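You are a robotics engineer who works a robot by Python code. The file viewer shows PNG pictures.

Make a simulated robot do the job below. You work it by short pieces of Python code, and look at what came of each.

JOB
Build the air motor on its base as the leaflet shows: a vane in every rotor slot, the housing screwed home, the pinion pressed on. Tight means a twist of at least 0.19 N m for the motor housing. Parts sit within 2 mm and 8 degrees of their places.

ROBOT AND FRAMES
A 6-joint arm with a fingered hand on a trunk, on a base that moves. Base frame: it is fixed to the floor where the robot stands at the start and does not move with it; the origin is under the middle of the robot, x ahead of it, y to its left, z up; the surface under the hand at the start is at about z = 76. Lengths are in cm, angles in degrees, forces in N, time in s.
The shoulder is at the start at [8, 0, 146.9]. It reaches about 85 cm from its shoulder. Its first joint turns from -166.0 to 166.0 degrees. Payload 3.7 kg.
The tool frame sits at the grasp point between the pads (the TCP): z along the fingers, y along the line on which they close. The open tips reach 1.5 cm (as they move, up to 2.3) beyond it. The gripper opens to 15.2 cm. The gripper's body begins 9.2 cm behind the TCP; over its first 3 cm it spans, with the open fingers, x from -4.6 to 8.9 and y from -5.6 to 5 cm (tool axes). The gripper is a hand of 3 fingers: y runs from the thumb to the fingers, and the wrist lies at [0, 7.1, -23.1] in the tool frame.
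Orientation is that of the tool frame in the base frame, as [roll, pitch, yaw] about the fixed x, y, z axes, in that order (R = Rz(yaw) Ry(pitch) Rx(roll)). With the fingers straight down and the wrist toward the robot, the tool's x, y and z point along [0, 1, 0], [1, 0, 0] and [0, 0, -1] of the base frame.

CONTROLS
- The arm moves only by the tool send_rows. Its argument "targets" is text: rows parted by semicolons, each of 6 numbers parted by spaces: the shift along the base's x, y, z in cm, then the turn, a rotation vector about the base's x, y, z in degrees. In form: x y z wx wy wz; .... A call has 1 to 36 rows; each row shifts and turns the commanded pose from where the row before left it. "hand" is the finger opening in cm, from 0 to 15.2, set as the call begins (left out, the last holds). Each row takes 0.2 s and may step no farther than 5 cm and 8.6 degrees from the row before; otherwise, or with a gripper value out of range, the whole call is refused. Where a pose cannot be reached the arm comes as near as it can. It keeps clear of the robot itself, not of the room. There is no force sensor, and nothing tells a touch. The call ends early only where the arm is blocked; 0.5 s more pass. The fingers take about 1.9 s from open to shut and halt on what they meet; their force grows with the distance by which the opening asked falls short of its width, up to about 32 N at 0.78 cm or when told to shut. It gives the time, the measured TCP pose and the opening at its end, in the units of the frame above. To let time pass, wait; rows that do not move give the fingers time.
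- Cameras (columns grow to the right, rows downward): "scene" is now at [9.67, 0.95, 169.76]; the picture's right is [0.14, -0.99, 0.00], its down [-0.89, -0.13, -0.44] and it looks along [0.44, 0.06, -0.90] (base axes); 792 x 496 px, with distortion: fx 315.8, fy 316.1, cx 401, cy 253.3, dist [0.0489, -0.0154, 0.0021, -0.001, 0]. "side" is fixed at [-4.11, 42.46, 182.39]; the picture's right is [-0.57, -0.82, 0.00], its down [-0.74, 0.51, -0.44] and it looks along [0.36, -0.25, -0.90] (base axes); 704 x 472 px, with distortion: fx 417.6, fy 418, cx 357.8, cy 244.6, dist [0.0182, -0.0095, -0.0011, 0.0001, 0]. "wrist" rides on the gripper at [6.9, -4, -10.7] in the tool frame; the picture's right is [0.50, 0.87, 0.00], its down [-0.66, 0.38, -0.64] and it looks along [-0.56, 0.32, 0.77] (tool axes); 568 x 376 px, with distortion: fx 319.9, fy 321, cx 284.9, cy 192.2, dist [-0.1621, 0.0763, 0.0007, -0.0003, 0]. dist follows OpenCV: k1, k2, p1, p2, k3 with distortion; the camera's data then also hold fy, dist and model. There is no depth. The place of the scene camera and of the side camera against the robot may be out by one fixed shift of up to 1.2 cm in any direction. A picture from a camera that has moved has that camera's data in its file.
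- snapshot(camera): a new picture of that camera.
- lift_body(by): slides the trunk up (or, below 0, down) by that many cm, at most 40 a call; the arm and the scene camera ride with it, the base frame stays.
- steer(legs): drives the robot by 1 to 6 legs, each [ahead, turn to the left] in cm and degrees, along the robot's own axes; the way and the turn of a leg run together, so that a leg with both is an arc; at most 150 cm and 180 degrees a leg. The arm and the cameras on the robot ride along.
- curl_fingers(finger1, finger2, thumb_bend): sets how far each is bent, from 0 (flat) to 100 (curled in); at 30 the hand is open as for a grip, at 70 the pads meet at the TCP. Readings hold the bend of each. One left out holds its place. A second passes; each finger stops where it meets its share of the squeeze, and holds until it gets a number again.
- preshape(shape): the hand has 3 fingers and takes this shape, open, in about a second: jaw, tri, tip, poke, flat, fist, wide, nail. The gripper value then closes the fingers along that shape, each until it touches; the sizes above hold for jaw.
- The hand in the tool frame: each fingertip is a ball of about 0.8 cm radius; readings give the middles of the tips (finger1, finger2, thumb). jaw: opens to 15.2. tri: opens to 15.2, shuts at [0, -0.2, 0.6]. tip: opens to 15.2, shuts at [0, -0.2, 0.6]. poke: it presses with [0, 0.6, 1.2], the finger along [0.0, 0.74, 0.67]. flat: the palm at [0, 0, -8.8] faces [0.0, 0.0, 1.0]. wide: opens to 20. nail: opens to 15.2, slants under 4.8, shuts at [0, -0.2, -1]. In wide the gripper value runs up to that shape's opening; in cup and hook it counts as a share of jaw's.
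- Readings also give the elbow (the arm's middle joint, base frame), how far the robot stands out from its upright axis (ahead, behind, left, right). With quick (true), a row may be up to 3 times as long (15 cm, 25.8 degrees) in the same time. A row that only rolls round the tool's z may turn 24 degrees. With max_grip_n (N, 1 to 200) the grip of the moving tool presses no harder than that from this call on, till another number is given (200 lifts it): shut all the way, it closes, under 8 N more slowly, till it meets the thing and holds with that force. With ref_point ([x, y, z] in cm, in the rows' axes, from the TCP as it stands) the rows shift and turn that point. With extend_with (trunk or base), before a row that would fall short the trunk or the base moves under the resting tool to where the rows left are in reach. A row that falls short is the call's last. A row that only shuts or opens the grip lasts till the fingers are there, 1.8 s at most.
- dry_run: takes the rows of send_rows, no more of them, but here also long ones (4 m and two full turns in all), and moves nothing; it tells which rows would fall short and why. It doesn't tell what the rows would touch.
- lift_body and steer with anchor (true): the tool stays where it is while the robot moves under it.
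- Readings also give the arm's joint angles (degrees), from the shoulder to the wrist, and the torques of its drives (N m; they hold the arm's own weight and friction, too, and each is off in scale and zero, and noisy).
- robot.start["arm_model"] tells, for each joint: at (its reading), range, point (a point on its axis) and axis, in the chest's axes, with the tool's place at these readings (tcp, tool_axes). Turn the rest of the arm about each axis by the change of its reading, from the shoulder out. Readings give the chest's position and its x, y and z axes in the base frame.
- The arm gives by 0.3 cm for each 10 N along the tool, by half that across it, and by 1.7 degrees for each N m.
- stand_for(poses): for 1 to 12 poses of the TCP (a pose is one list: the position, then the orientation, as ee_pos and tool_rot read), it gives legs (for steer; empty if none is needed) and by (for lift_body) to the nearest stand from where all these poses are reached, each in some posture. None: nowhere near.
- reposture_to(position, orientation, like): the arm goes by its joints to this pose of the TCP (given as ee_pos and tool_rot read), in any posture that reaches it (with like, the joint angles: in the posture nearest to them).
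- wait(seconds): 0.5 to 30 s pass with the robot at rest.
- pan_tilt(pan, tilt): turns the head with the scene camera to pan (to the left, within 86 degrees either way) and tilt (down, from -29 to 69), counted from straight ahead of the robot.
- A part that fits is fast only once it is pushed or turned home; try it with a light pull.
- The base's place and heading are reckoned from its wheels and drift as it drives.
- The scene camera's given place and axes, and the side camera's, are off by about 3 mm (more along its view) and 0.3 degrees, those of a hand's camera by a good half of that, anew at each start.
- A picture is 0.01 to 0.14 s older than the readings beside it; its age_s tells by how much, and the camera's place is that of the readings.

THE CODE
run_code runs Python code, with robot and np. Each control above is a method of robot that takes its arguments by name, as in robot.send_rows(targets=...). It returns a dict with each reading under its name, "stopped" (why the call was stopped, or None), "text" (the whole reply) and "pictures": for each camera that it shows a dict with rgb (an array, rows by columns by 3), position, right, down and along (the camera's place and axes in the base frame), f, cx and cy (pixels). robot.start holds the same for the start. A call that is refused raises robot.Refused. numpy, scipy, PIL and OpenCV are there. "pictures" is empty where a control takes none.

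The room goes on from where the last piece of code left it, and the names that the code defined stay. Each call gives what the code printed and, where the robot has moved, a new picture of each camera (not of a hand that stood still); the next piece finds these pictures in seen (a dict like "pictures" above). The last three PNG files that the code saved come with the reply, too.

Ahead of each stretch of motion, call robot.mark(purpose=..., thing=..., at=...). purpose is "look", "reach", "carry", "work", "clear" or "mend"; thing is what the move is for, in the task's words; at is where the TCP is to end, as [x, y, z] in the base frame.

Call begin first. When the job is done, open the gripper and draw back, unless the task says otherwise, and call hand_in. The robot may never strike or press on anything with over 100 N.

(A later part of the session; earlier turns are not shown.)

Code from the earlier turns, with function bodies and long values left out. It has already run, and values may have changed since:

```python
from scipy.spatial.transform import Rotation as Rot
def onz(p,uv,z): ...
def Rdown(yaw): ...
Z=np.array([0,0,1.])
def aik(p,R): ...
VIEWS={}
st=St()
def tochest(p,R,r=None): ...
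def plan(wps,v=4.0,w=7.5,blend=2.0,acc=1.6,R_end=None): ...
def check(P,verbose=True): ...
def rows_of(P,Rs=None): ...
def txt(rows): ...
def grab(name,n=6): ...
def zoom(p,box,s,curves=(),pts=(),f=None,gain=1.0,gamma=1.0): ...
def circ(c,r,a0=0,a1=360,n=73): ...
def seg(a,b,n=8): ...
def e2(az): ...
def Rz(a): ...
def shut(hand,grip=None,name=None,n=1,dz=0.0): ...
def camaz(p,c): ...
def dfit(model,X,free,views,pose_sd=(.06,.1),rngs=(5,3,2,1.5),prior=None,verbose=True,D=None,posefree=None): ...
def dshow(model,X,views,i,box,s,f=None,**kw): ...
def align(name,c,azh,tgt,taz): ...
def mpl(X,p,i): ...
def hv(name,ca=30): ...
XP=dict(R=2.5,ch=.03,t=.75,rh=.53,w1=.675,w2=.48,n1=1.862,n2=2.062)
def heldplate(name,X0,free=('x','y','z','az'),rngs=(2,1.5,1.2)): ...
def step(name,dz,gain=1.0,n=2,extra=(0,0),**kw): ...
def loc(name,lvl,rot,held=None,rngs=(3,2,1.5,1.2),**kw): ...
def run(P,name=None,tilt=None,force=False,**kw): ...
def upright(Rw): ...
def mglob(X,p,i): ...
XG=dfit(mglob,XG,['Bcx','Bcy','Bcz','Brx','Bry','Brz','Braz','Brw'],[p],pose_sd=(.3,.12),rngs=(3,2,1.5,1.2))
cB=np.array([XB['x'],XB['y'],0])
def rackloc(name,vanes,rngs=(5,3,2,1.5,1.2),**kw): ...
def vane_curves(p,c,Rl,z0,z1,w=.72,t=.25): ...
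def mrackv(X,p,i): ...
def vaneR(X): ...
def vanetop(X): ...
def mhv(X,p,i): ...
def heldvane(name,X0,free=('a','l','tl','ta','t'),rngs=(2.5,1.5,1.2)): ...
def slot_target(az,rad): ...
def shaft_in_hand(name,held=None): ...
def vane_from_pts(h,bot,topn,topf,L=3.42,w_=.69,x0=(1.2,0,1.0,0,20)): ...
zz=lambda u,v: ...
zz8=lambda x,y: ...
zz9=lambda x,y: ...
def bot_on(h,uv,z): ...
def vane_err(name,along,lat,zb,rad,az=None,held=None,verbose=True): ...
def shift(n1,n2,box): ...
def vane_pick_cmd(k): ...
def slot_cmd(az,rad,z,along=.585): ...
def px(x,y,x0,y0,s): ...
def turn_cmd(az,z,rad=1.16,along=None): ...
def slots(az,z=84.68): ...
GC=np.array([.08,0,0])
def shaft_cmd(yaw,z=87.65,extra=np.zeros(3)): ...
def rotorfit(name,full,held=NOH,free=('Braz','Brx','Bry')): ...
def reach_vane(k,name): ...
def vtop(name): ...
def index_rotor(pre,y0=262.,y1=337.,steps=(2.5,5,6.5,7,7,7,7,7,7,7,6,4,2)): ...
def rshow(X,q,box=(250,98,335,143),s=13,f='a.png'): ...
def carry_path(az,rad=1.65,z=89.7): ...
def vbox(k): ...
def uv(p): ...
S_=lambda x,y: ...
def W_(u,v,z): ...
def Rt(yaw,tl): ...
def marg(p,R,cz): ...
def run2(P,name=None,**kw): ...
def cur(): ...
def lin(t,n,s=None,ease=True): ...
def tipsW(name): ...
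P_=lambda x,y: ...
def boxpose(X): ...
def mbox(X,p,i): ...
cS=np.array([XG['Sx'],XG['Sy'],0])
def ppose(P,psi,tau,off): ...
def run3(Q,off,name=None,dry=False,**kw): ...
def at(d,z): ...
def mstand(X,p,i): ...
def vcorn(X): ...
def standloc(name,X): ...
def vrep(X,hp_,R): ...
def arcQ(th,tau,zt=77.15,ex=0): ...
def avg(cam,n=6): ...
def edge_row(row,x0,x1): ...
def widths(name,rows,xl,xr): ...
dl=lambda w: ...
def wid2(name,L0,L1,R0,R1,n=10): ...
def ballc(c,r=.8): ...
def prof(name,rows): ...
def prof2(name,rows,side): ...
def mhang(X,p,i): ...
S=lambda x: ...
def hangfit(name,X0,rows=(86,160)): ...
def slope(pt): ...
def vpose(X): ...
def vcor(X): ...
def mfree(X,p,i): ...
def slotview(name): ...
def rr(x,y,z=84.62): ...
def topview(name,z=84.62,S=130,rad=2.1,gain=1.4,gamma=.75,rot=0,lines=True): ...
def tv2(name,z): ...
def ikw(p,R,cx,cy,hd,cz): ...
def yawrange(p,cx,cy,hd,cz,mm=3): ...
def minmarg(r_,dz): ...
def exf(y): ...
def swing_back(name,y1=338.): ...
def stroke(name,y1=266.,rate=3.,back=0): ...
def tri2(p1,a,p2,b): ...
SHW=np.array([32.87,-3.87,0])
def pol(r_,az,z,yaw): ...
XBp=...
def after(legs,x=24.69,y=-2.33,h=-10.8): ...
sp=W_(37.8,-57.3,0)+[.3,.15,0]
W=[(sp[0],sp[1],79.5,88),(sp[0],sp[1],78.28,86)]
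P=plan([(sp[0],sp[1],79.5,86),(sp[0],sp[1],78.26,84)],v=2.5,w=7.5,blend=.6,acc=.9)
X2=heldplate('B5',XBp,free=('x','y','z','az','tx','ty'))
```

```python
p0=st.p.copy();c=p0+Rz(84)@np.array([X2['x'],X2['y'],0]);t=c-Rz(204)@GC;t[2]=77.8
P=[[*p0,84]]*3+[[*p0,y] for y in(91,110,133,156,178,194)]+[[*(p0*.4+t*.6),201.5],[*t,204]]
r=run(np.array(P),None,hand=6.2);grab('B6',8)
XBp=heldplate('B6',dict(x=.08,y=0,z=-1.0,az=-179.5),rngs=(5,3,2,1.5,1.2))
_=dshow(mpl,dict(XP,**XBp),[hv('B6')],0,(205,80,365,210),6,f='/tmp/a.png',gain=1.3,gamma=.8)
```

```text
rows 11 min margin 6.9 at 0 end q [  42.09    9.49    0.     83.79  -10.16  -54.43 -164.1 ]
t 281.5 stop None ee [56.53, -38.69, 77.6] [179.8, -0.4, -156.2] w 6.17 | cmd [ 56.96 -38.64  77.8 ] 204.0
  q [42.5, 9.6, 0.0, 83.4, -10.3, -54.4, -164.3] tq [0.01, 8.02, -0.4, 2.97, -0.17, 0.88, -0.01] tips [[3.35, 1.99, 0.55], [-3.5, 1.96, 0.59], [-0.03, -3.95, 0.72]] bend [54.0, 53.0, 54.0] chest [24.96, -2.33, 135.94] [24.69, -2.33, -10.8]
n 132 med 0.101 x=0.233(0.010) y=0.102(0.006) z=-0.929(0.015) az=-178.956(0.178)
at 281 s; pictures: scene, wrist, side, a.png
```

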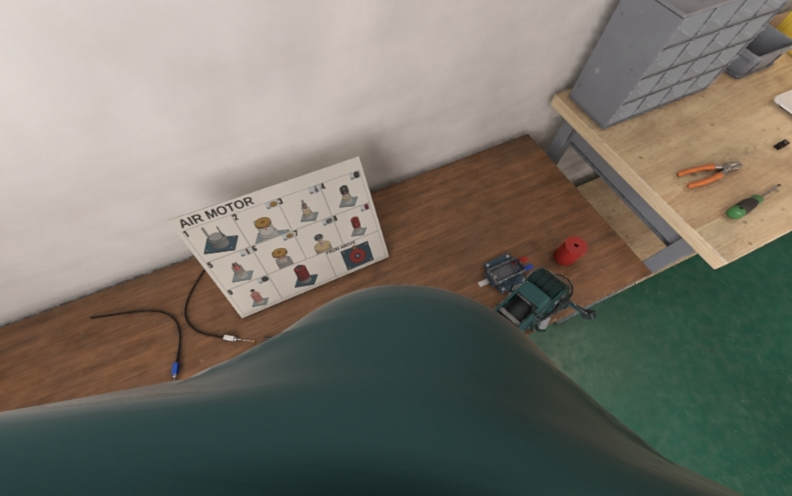

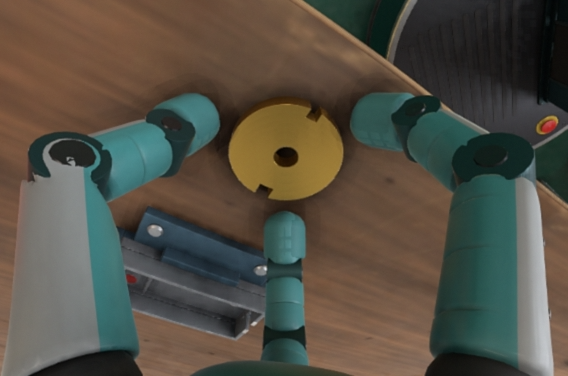

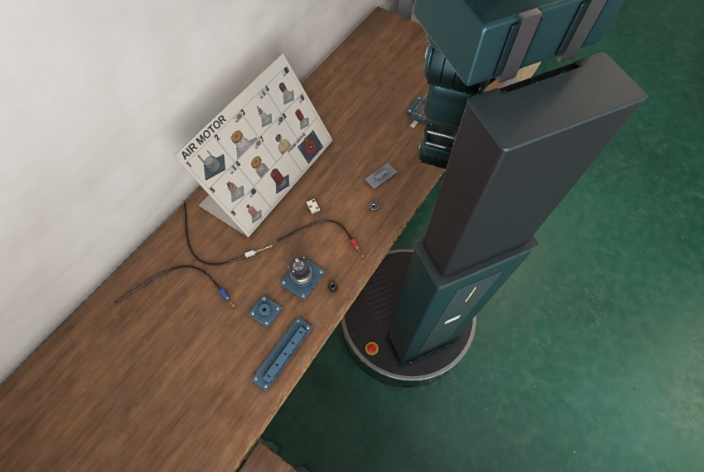

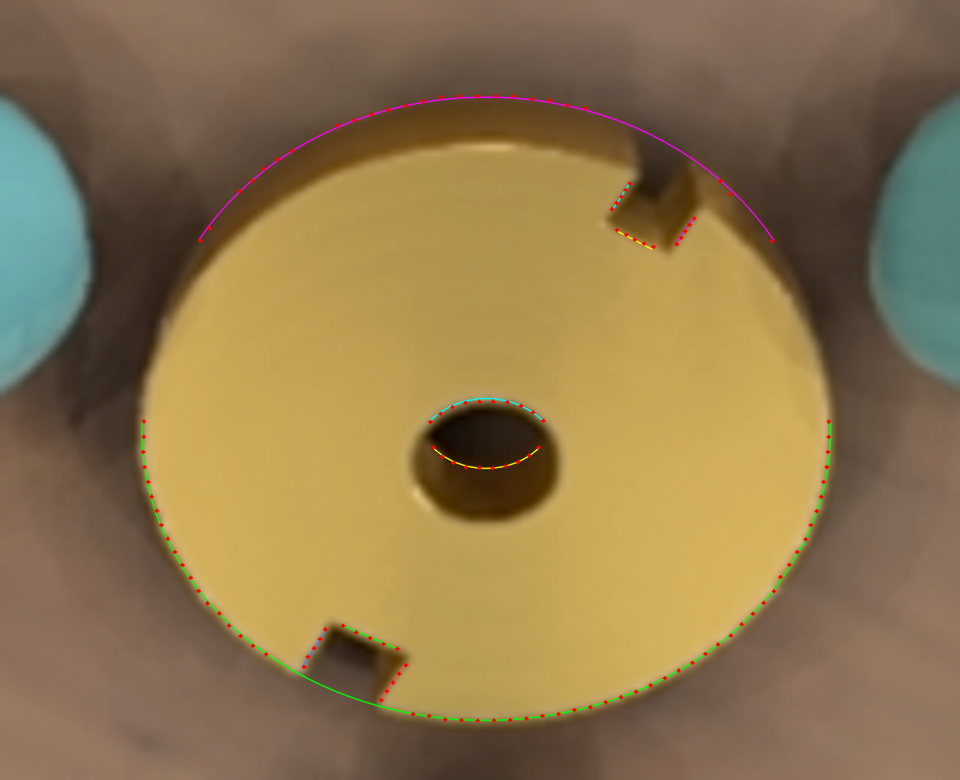

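```python
r=shut(2.5,12,None)
P=np.array([[*st.p[:2],st.p[2]+d,st.yaw] for d in(0,.1,.25,.45,.8,1.3,1.7)])
robot.mark(purpose='carry',thing='second end plate',at=[38.9,30.3,86.9])
r=run(P);grab('B7',8)
for z0 in(-1.4,):
    XBp=heldplate('B7',dict(x=.16,y=0,z=z0,az=-179,tx=0,ty=0),free=('x','y','z','az','tx','ty'),rngs=(3,2,1.5,1.2))
_=dshow(mpl,dict(XP,**XBp),[hv('B7')],0,(205,80,365,210),6,f='/tmp/a.png',gain=1.3,gamma=.8)
```

```text
rows 1 min margin 7.9 at 0 end q [  42.09    9.52    0.     83.73  -10.16  -54.41 -164.1 ]
t 282.8 stop None ee [56.58, -38.89, 78.06] [-179.9, -0.3, -156.3] w 4.07 | cmd [ 56.96 -38.64  77.8 ] 204.0
  q [42.5, 9.5, 0.0, 84.0, -10.4, -54.8, -164.2] tq [-0.47, 5.64, -0.5, 2.18, -0.07, 0.69, 0.05] tips [[2.39, 1.34, 0.47], [-2.19, 1.34, 0.51], [-0.03, -2.4, 0.34]] bend [60.0, 62.0, 60.0] chest [24.97, -2.29, 136.0] [24.68, -2.33, -10.8]
rows 7 min margin 7.1 at 6 end q [  42.15    9.4     0.     87.4    -9.71  -57.93 -164.91]
t 284.7 stop None ee [56.7, -38.82, 79.35] [179.8, -0.2, -156.4] w 3.97 | cmd [ 56.96 -38.64  79.5 ] 204.0
  q [42.4, 9.5, 0.0, 87.3, -10.0, -58.2, -164.8] tq [-0.41, 7.83, -0.45, 3.48, -0.22, 0.73, -0.04] tips [[2.26, 1.41, 0.48], [-2.19, 1.34, 0.51], [0.0, -2.37, 0.51]] bend [60.0, 62.0, 60.0] chest [24.99, -2.3, 136.07] [24.69, -2.33, -10.8]
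n 108 med 0.103 x=0.190(0.015) y=0.111(0.009) z=-1.276(0.032) az=-179.748(0.261) tx=0.126(0.397) ty=0.093(0.483)
at 285 s; pictures: scene, wrist, side, a.png
```

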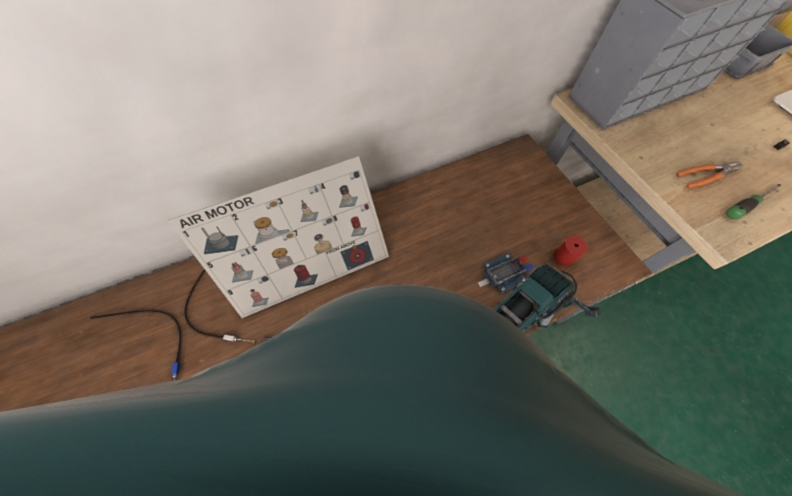

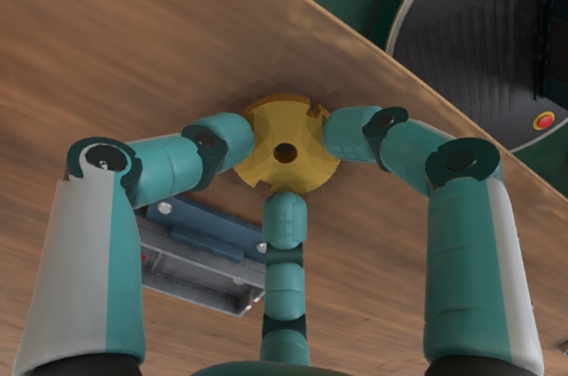

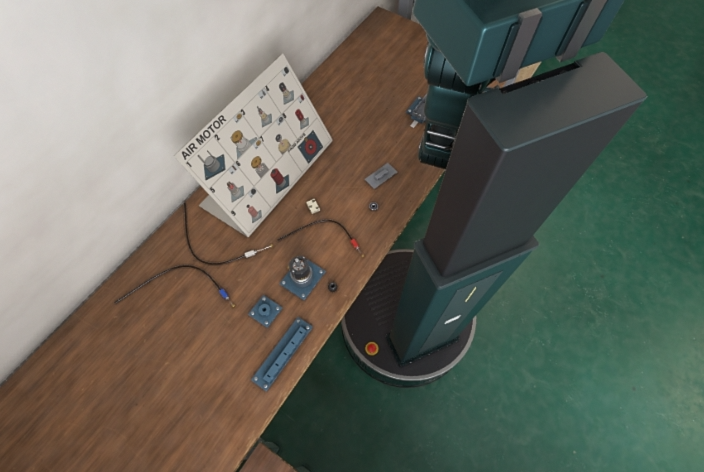

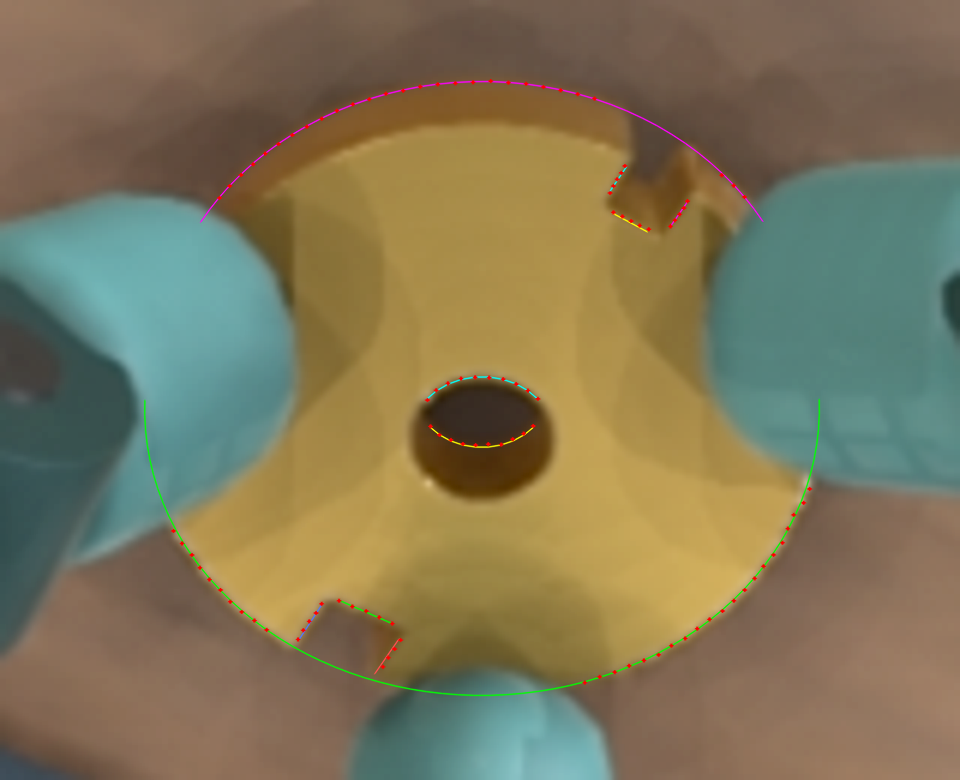

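```python
def mtip(X,p,i):
    c=np.array([X['x'],X['y'],X['z']]);ca=camaz(p,c)
    o=[(circ(c,X['r'],0,360,36),dict(thr=4,nomask=True))]
    for s in(1,-1):
        n=e2(ca+90*s)[0]*.5;o.append((seg(c+n-Z*.4,np.array([cB[0]+.02,cB[1]+.05,85.2])+n,10),dict(thr=3,nomask=True,w=.5)))
    return o
q=VIEWS['z14']['q']
XT=dfit(mtip,dict(x=cB[0]+.02,y=cB[1]+.08,z=88.08,r=.41),['x','y','r'],[q],pose_sd=None,rngs=(2,1.5,1.2))
dshow(mtip,XT,[q],0,(262,105,308,155),14,f='/tmp/a.png',gain=1.0,gamma=1)
print(XT['x']-cB[0],XT['y']-cB[1])
cP=np.array([XBp['x'],XBp['y'],XBp['z']]);yP=112-XBp['az']
t=np.array([XT['x'],XT['y'],91.0])-Rz(yP)@(cP*[1,1,0])-np.array([-.38,-.22,0]);print(t,yP)
W=[(st.p[0]-.3,st.p[1]+.5,84.5,202),pol(40,-42,90,206),pol(37,-18,92,218),pol(35.5,8,92.5,236),pol(35,34,92.5,255),pol(35,58,92.5,275),(t[0]+1.2,t[1]-.3,92.4,yP-2),(*t,yP)]
P=plan(W,v=4.0,w=8,blend=3,acc=.9);print(check(P))
r=run(P);grab('B8',8)
```

```text
n 53 med 0.162 x=38.879(0.007) y=30.338(0.009) r=0.355(0.006)
-0.05428472252745564 0.0573602380129401
[39.09 30.69 91.  ] 291.7484692863278
rows 28 min margin 7.2 at 0 end q [-101.59    7.71    0.    115.31  -37.95 -102.89 -126.7 ]
7.1795027003140035
rows 28 min margin 7.2 at 0 end q [-101.59    7.71    0.    115.31  -37.95 -102.89 -126.7 ]
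t 290.7 stop None ee [38.71, 30.43, 90.95] [179.5, -0.2, -68.2] w 3.95 | cmd [39.08 30.69 91.  ] 291.7
  q [-101.9, 7.6, 0.0, 115.8, -37.8, -103.6, -126.8] tq [0.0, 6.68, -0.5, 2.77, -0.45, 0.65, -0.01] tips [[2.27, 1.24, 0.51], [-2.19, 1.34, 0.51], [0.0, -2.37, 0.51]] bend [61.0, 62.0, 60.0] chest [24.99, -2.24, 136.01] [24.69, -2.33, -10.8]
at 291 s; pictures: scene, wrist, side, a.png
```

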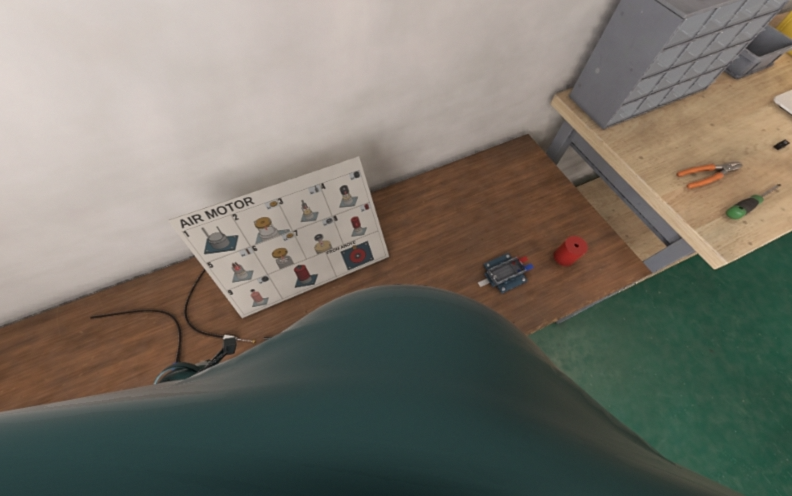

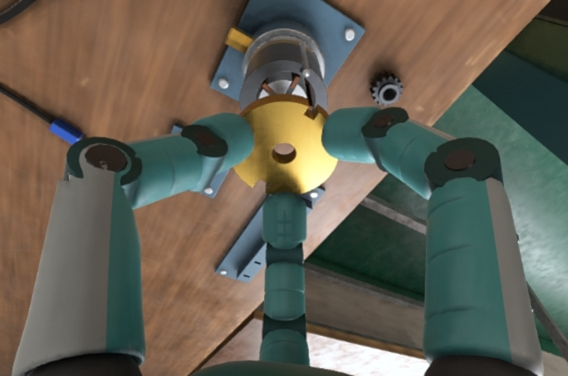

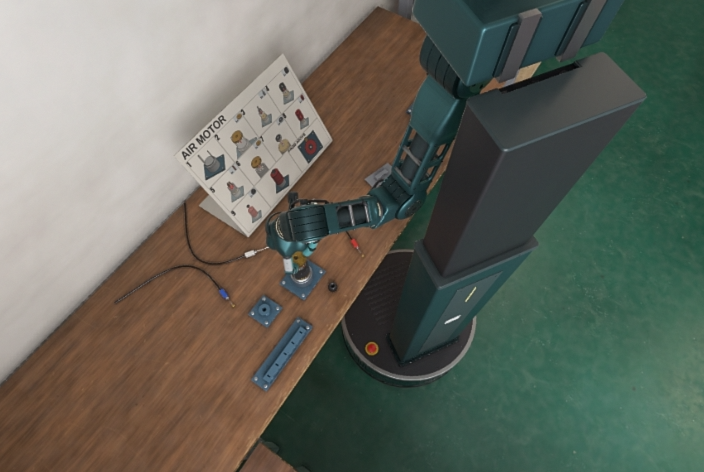

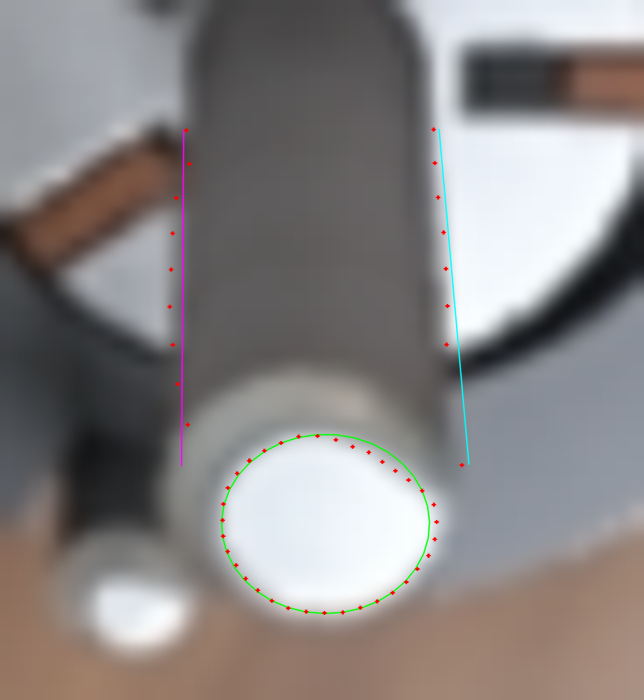

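```python
tipS=cB+[0,.07,0]
def platehold(X): return np.vstack([circ(np.array([X['x'],X['y'],X['z']+dz]),2.55,0,360,24) for dz in(0,-.78)])
def plate_err(name,tgt):
    global XBp
    XBp=heldplate(name,XBp,free=('x','y','z','az','tx','ty'))
    hp_,R=loc(name,3,False,held=platehold(XBp))
    cP=np.array([XBp['x'],XBp['y'],XBp['z']-.75]);w,e,ea=align(name,cP,XBp['az'],tgt,112)
    print(' tilt fix',upright(R@Rot.from_rotvec(np.radians([XBp['tx'],XBp['ty'],0])).as_matrix()));return e,ea
e,ea=plate_err('B8',tipS)
dshow(mglob,XG,[VIEWS['B8']],0,(170,0,400,290),4,f='/tmp/a.png')
```

```text
n 103 med 0.141 x=0.141(0.016) y=0.155(0.010) z=-1.320(0.035) az=-179.854(0.265) tx=-0.473(0.422) ty=-0.210(0.552)
n 168 med 0.132 
 D [[-0.055, -0.0, 0.01, 0.102, 0.101, 0.028]]
 hand [38.668, 30.468, 90.988] [ -0.44   0.06 -68.21] minus cmd [-0.417, -0.226, -0.012] dyaw 0.04
 part at [38.849, 30.39, 88.917] err [0.084, -0.039] az err 0.06
 tilt fix [ 0.48 -0.79  0.  ]
at 291 s; pictures: a.png
```

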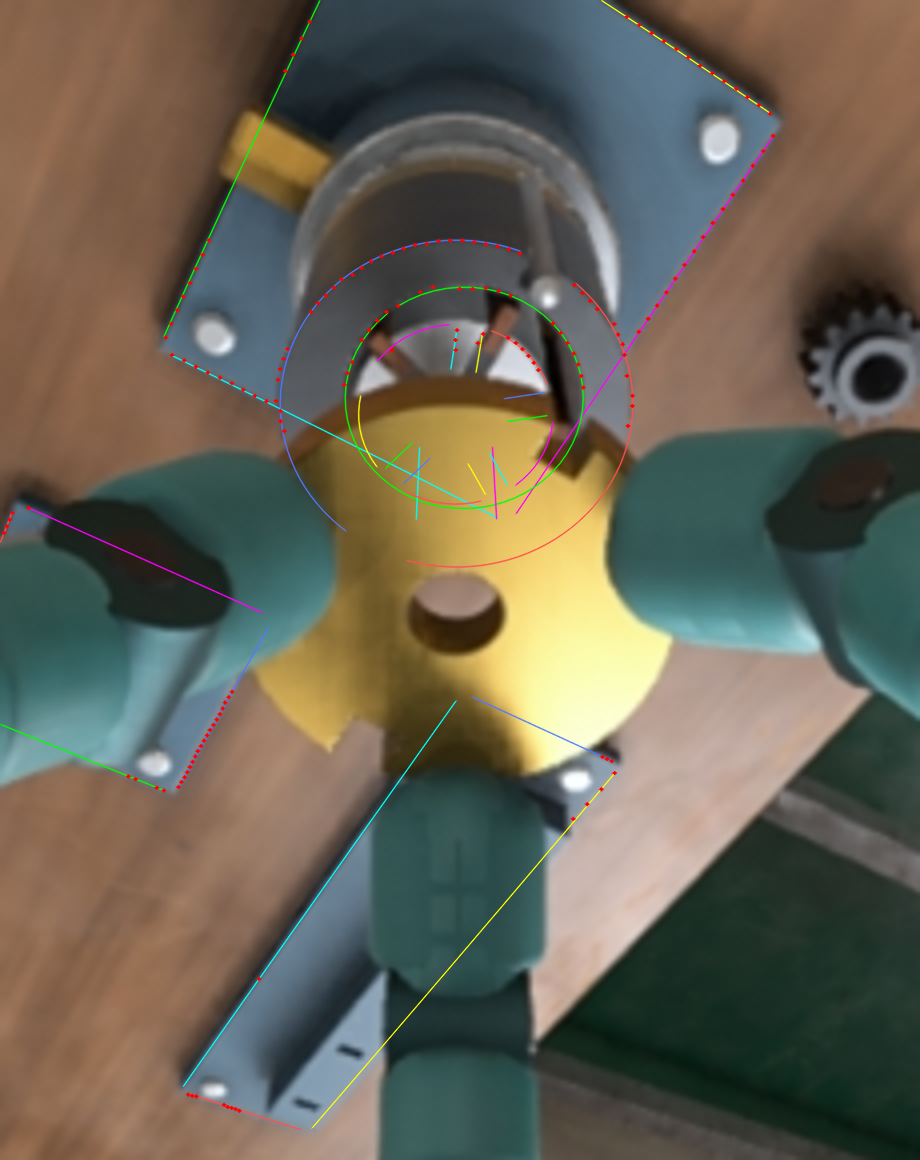

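```python
XG['Braz']=9.;XG['Brx'],XG['Bry']=.025,.055;XG['Bfull']=(0,1,2,3,4)
r=step('B9',-.72,n=3)
e,ea=plate_err('B9',tipS)
zoom(VIEWS['B9'],(255,125,315,175),14,f='/tmp/a.png',gain=1.1,gamma=.8)
```

```text
rows 3 min margin 12.5 at 0 end q [-101.43    7.1     0.    114.58  -37.68 -101.69 -125.99]
t 291.5 stop None ee [38.72, 30.5, 90.34] [179.5, -0.1, -68.2] w 3.95 | cmd [39.17 30.66 90.28] 291.8
  q [-101.7, 7.2, 0.0, 114.8, -37.5, -102.3, -125.9] tq [-0.03, 6.41, -0.47, 2.89, -0.5, 0.65, -0.03] tips [[2.27, 1.24, 0.51], [-2.19, 1.34, 0.51], [0.0, -2.37, 0.51]] bend [61.0, 62.0, 60.0] chest [24.97, -2.26, 136.01] [24.69, -2.33, -10.8]
n 103 med 0.127 x=0.145(0.016) y=0.159(0.010) z=-1.311(0.034) az=-179.852(0.266) tx=-0.431(0.424) ty=-0.315(0.509)
n 179 med 0.120 
 D [[0.022, -0.033, -0.016, 0.102, 0.054, 0.041]]
 hand [38.755, 30.463, 90.301] [ -0.47   0.2  -68.26] minus cmd [-0.414, -0.192, 0.021] dyaw -0.07
 part at [38.938, 30.387, 88.238] err [-0.004, -0.036] az err 0.11
 tilt fix [ 0.44 -0.79  0.  ]
at 292 s; pictures: scene, wrist, side, a.png
```

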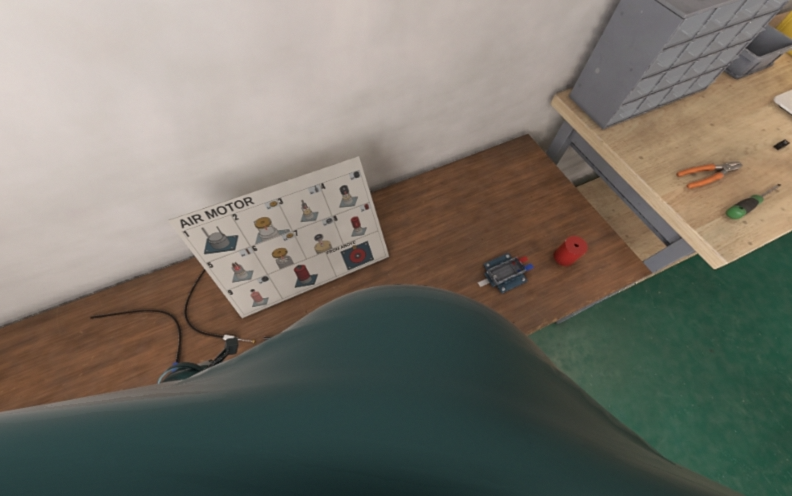

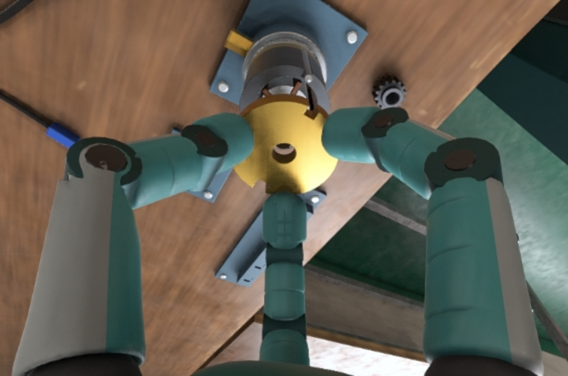

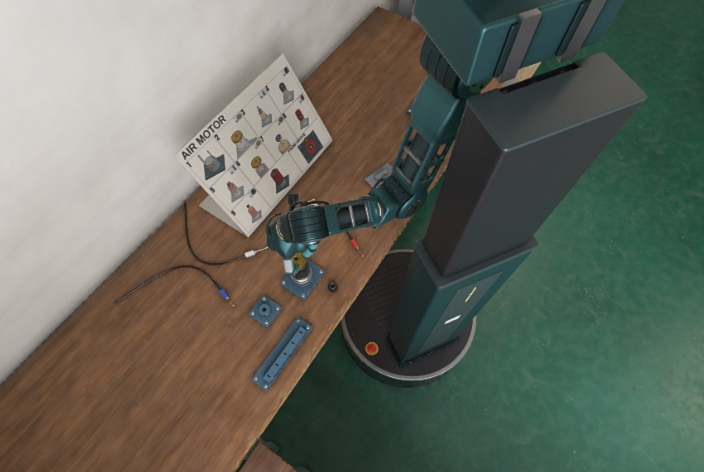

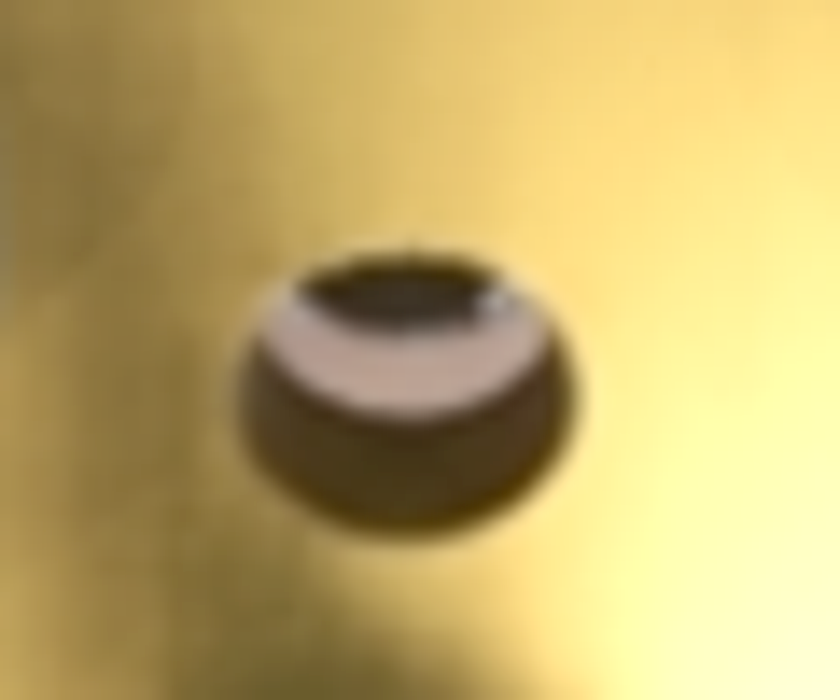

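```python
e=np.array([.03,-.055])
r=step('B10',-.8,n=4)
e,ea=plate_err('B10',cB+[0,.04,0])
zoom(VIEWS['B10'],(255,125,315,175),14,f='/tmp/a.png',gain=1.1,gamma=.8)
```

```text
rows 4 min margin 13.7 at 0 end q [-101.34    6.48    0.    113.49  -37.4  -100.24 -125.07]
t 292.8 stop None ee [38.75, 30.46, 89.46] [179.4, -0.2, -68.2] w 3.95 | cmd [39.2  30.6  89.48] 291.9
  q [-101.6, 6.5, 0.0, 113.7, -37.2, -100.9, -124.9] tq [-0.17, 6.5, -0.45, 2.76, -0.49, 0.65, -0.01] tips [[2.27, 1.24, 0.51], [-2.19, 1.34, 0.51], [0.0, -2.37, 0.51]] bend [61.0, 62.0, 60.0] chest [24.98, -2.26, 136.01] [24.69, -2.33, -10.8]
n 97 med 0.127 x=0.140(0.016) y=0.155(0.010) z=-1.314(0.034) az=-179.831(0.256) tx=-0.372(0.418) ty=-0.102(0.527)
n 166 med 0.123 
 D [[-0.088, -0.048, -0.059, 0.218, -0.071, -0.022]]
 hand [38.729, 30.371, 89.465] [ -0.33   0.09 -68.28] minus cmd [-0.47, -0.229, -0.015] dyaw -0.20
 part at [38.913, 30.296, 87.4] err [0.021, 0.025] az err 0.11
 tilt fix [ 0.27 -0.65  0.  ]
at 293 s; pictures: scene, wrist, side, a.png
```

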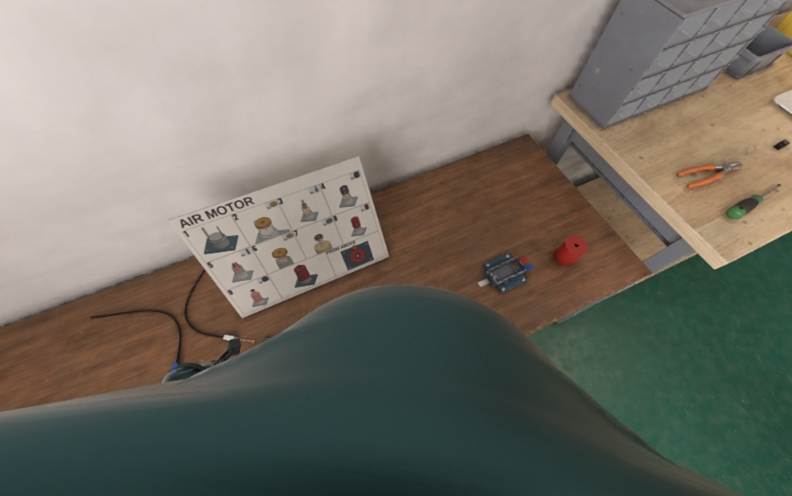

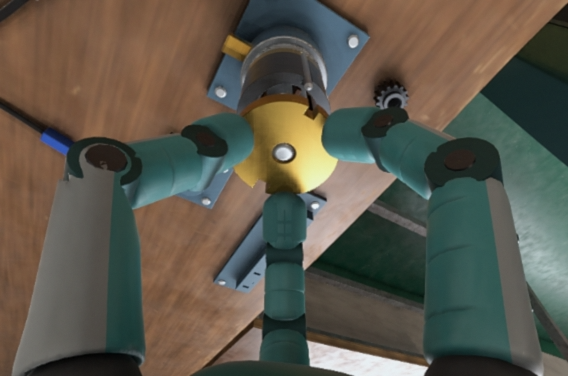

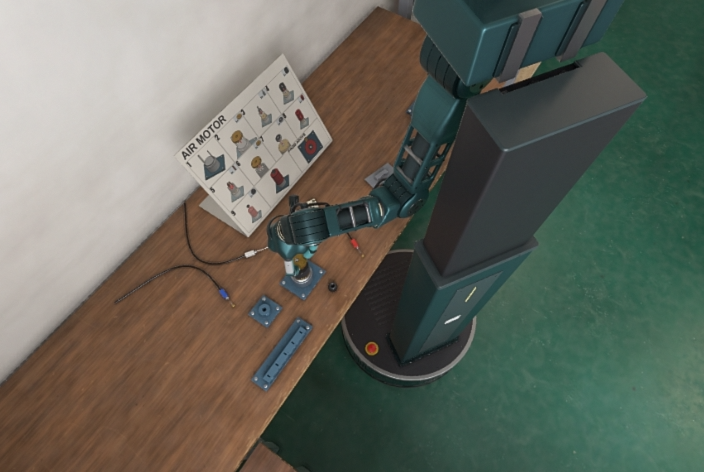

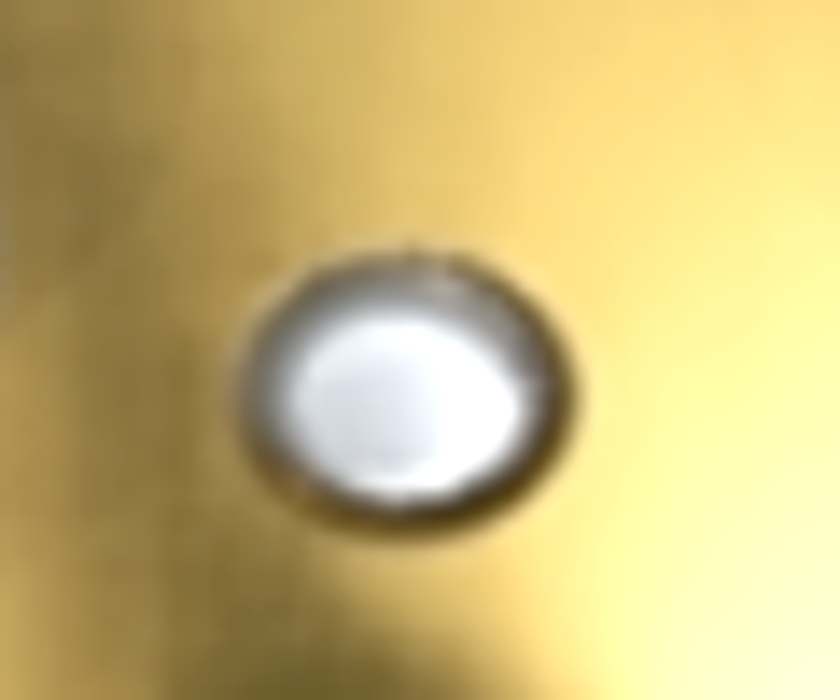

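```python
r=step('B11',-1.85,n=5)
e,ea=plate_err('B11',cB+[0,.02,0])
zoom(VIEWS['B11'],(230,80,345,205),8,f='/tmp/a.png',gain=1.2,gamma=.8)
```

```text
rows 5 min margin 15.4 at 0 end q [-101.31    5.42    0.    110.58  -36.99  -96.99 -122.73]
t 294.0 stop None ee [38.86, 30.46, 87.52] [179.5, -0.1, -68.3] w 3.96 | cmd [39.22 30.63 87.63] 292.0
  q [-101.6, 5.5, 0.0, 110.6, -36.8, -97.7, -122.4] tq [-0.34, 6.73, -0.54, 3.02, -0.66, 0.47, -0.03] tips [[2.27, 1.24, 0.51], [-2.19, 1.34, 0.51], [0.0, -2.37, 0.51]] bend [61.0, 62.0, 60.0] chest [24.97, -2.28, 136.02] [24.69, -2.33, -10.8]
n 99 med 0.102 x=0.128(0.015) y=0.149(0.010) z=-1.332(0.033) az=-179.982(0.254) tx=-0.555(0.401) ty=-0.008(0.539)
n 158 med 0.084 
 D [[-0.008, -0.057, 0.082, 0.025, -0.094, 0.024]]
 hand [38.778, 30.468, 87.591] [ -0.42  -0.   -68.27] minus cmd [-0.442, -0.157, -0.039] dyaw -0.30
 part at [38.95, 30.399, 85.508] err [-0.017, -0.098] az err 0.25
 tilt fix [ 0.37 -0.9   0.  ]
at 294 s; pictures: scene, wrist, side, a.png
```

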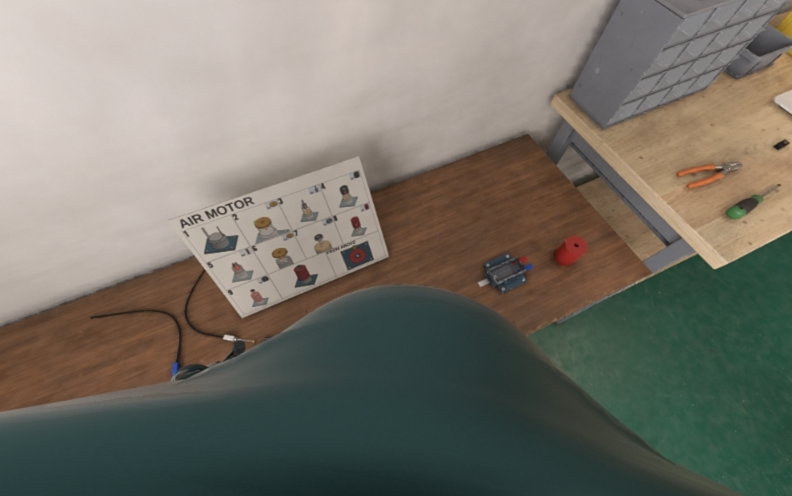

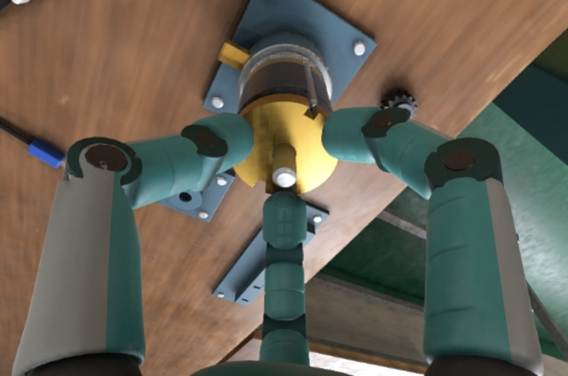

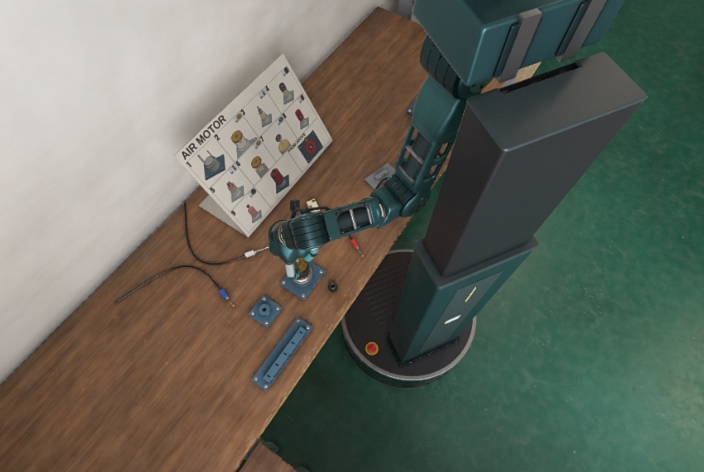

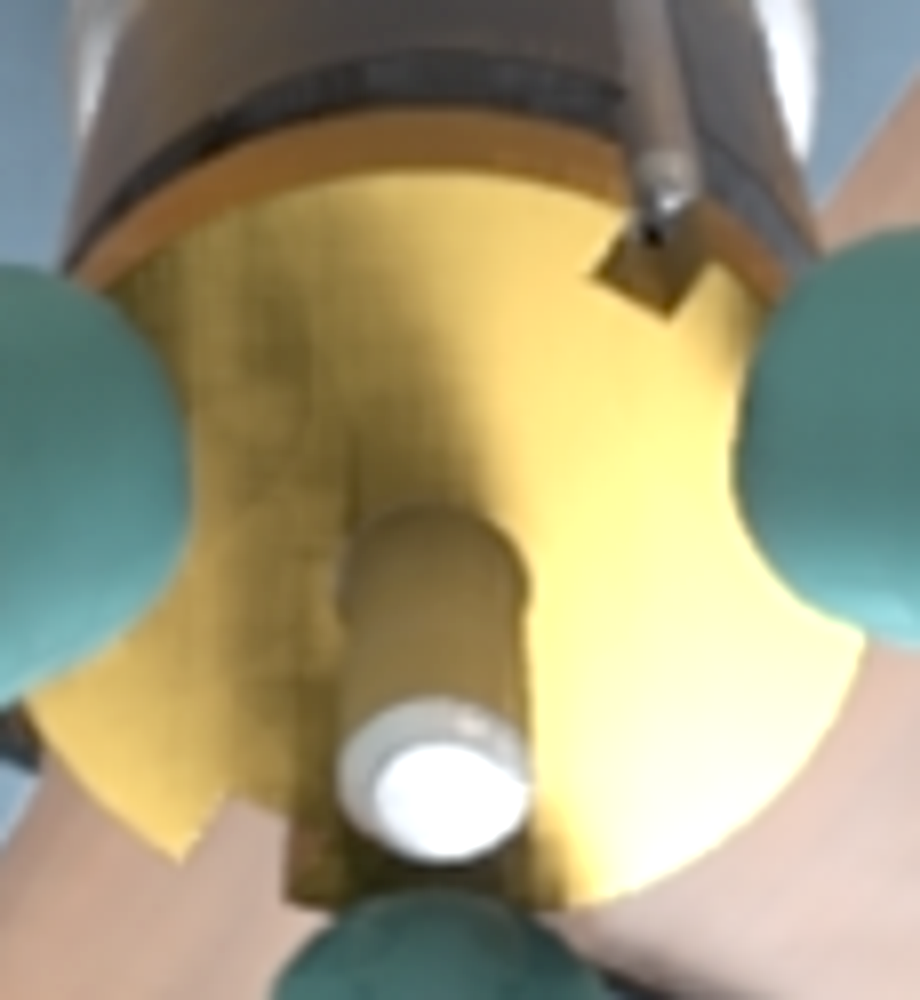

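```python
s=np.r_[st.p,st.yaw];d=np.array([-.02,-.11,0,.25])
P=np.array([s+d+[0,0,z,0] for z in(0,-.05,-.25,-.5,-.7,-.76)])
r=run(P,'B12')
e,ea=plate_err('B12',cB)
zoom(VIEWS['B12'],(230,80,345,205),8,f='/tmp/a.png',gain=1.2,gamma=.8)
```

```text
rows 6 min margin 18.1 at 0 end q [-101.31    4.83    0.    109.55  -36.79  -95.58 -121.95]
t 295.4 stop None ee [38.94, 30.31, 86.82] [179.6, -0.1, -67.8] w 3.96 | cmd [39.2  30.52 86.87] 292.3
  q [-101.6, 4.9, 0.0, 109.8, -36.6, -96.3, -121.9] tq [-0.31, 5.22, -0.57, 2.25, -0.53, 0.69, 0.03] tips [[2.27, 1.24, 0.51], [-2.19, 1.34, 0.51], [0.0, -2.37, 0.51]] bend [61.0, 62.0, 60.0] chest [24.96, -2.33, 135.92] [24.69, -2.33, -10.8]
n 97 med 0.087 x=0.123(0.015) y=0.144(0.010) z=-1.345(0.032) az=-180.025(0.245) tx=-0.473(0.405) ty=0.111(0.509)
n 131 med 0.071 
 D [[0.004, 0.02, -0.072, 0.031, -0.016, -0.048]]
 hand [38.789, 30.326, 86.923] [ -0.41   0.06 -67.81] minus cmd [-0.411, -0.189, 0.053] dyaw -0.09
 part at [38.954, 30.263, 84.827] err [-0.02, 0.018] az err -0.16
 tilt fix [ 0.18 -0.88  0.  ]
at 295 s; pictures: scene, wrist, side, a.png
```

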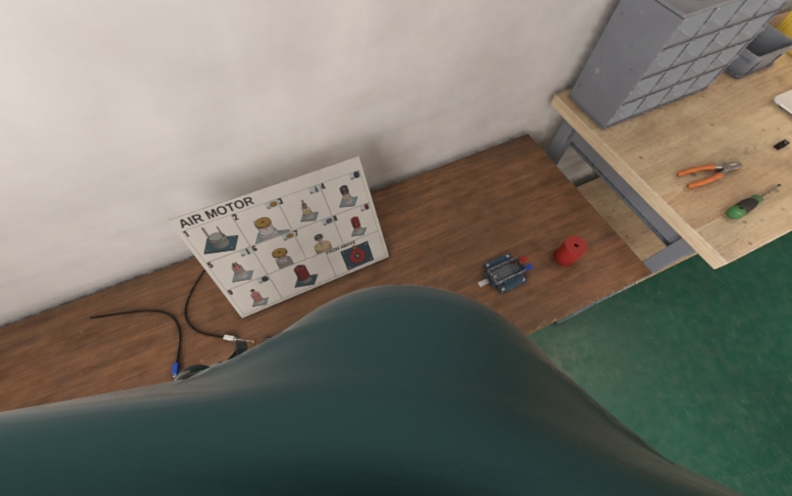

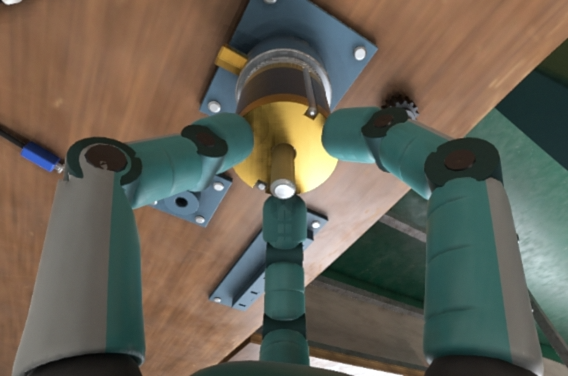

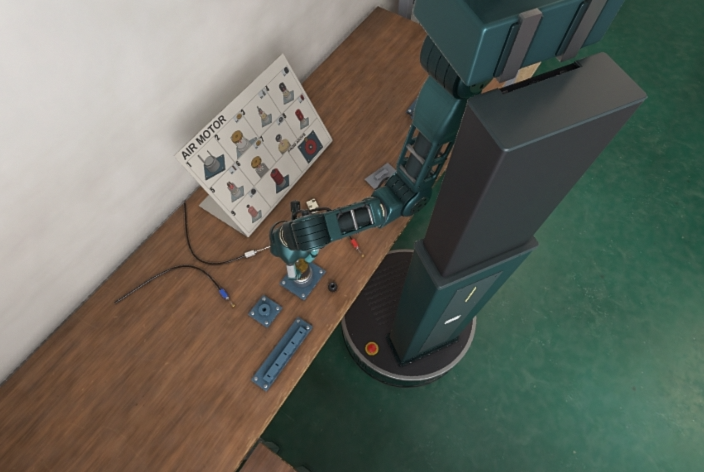

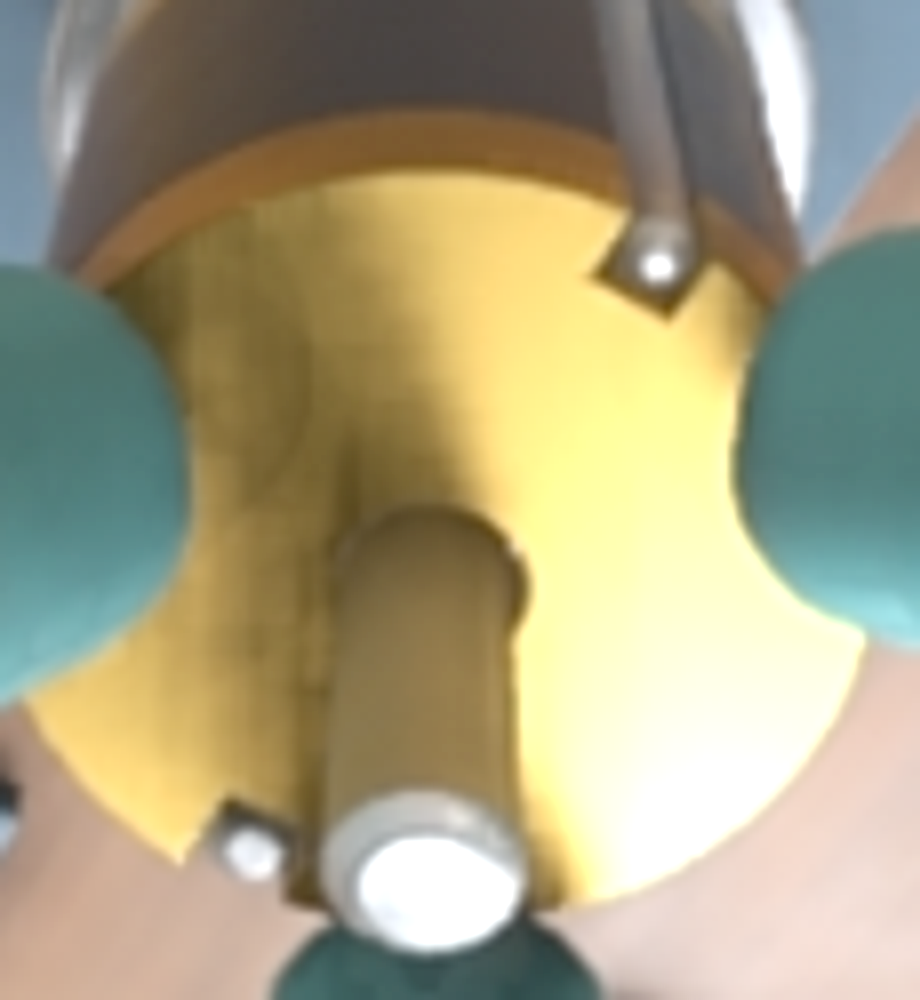

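```python
ps=avg('side',12)
zoom(ps,(345,155,410,225),14,f='/tmp/a.png',gain=1.3,gamma=.8)
print('check on pinion',onz(ps,(332.5,286.3),77.0), 'stand',onz(ps,(264.7,309.5),77.75)-cS)
w=onz(ps,(373.5,207),76.7);print(w,uv(w),np.hypot(*(w-SHW)[:2]),np.degrees(np.arctan2(*(w-SHW)[1::-1])))
for cz in(136,142,148):
    print(cz,[(y,int(ikw([46,1,77.7],Rdown(y),24.9,-2.3,-10.8,cz)[1]),int(ikw([46,1,77.7],Rdown(y),24.9,-2.3,-10.8,cz)[0][1])) for y in range(150,300,15)])
```

```text
check on pinion [32.32 25.68 77.  ] stand [ 0.25  0.47 77.75]
[46.44  2.13 76.7 ] [ 43.86 -15.42] 14.836367868248313 23.850795743110986
136 [(150, -13, -16), (165, -9, -18), (180, -3, -20), (195, 4, -22), (210, 12, -25), (225, 22, -28), (240, 27, -31), (255, 25, -34), (270, 25, -37), (285, 6, -38)]
142 [(150, -1, -14), (165, 2, -16), (180, 7, -18), (195, 14, -20), (210, 22, -23), (225, 31, -26), (240, 36, -29), (255, 34, -31), (270, 31, -34), (285, 9, -35)]
148 [(150, 10, -10), (165, 14, -12), (180, 19, -14), (195, 25, -16), (210, 32, -19), (225, 40, -21), (240, 41, -24), (255, 39, -26), (270, 32, -28), (285, 15, -29)]
at 295 s; pictures: a.png
```

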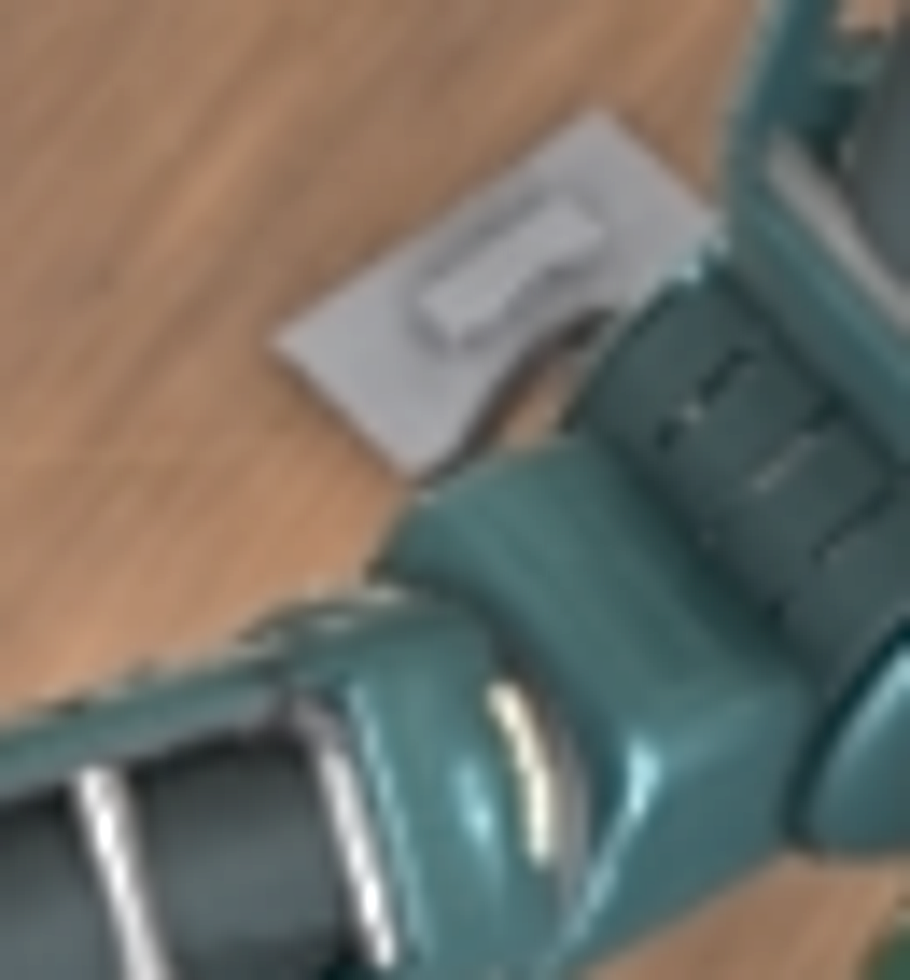

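```python
pBr=np.array([46.2,1.66,76.7]);yB=222.
t=pBr-Rz(yB)@GC+[.35,.18,0];t[2]=81.0
s0=(st.p.copy(),st.yaw,st.R.copy())
P0=np.array([[*st.p[:2],st.p[2]+d,st.yaw] for d in(0,0,.4,1.6,3.2)])
st.p=P0[-1,:3].copy()
P1=plan([(40.2,27.5,91.5,286),(44.5,14,90,256),(t[0],t[1]+1,84.5,225),(*t,yB)],v=4.2,w=8,blend=3,acc=1.5)
st.p=s0[0].copy()
P=np.vstack([P0,P1,[[*t[:2],77.7,yB]]]);print(check(P))
rows,_,_=rows_of(P);print(robot.dry_run(targets=txt(rows))['text'])
```

```text
rows 18 min margin 0.5 at 10 end q [-61.52 -26.3    0.   117.34 -39.76 -96.28 -84.15]
0.4637912083243947
every row is in reach
fingertips at the last pose, as now bent (base frame): [[43.7, 1.2, 77.1], [47.1, 4.2, 77.1], [47.9, -0.1, 77.1]]
at 295 s; pictures: scene, wrist, side
```

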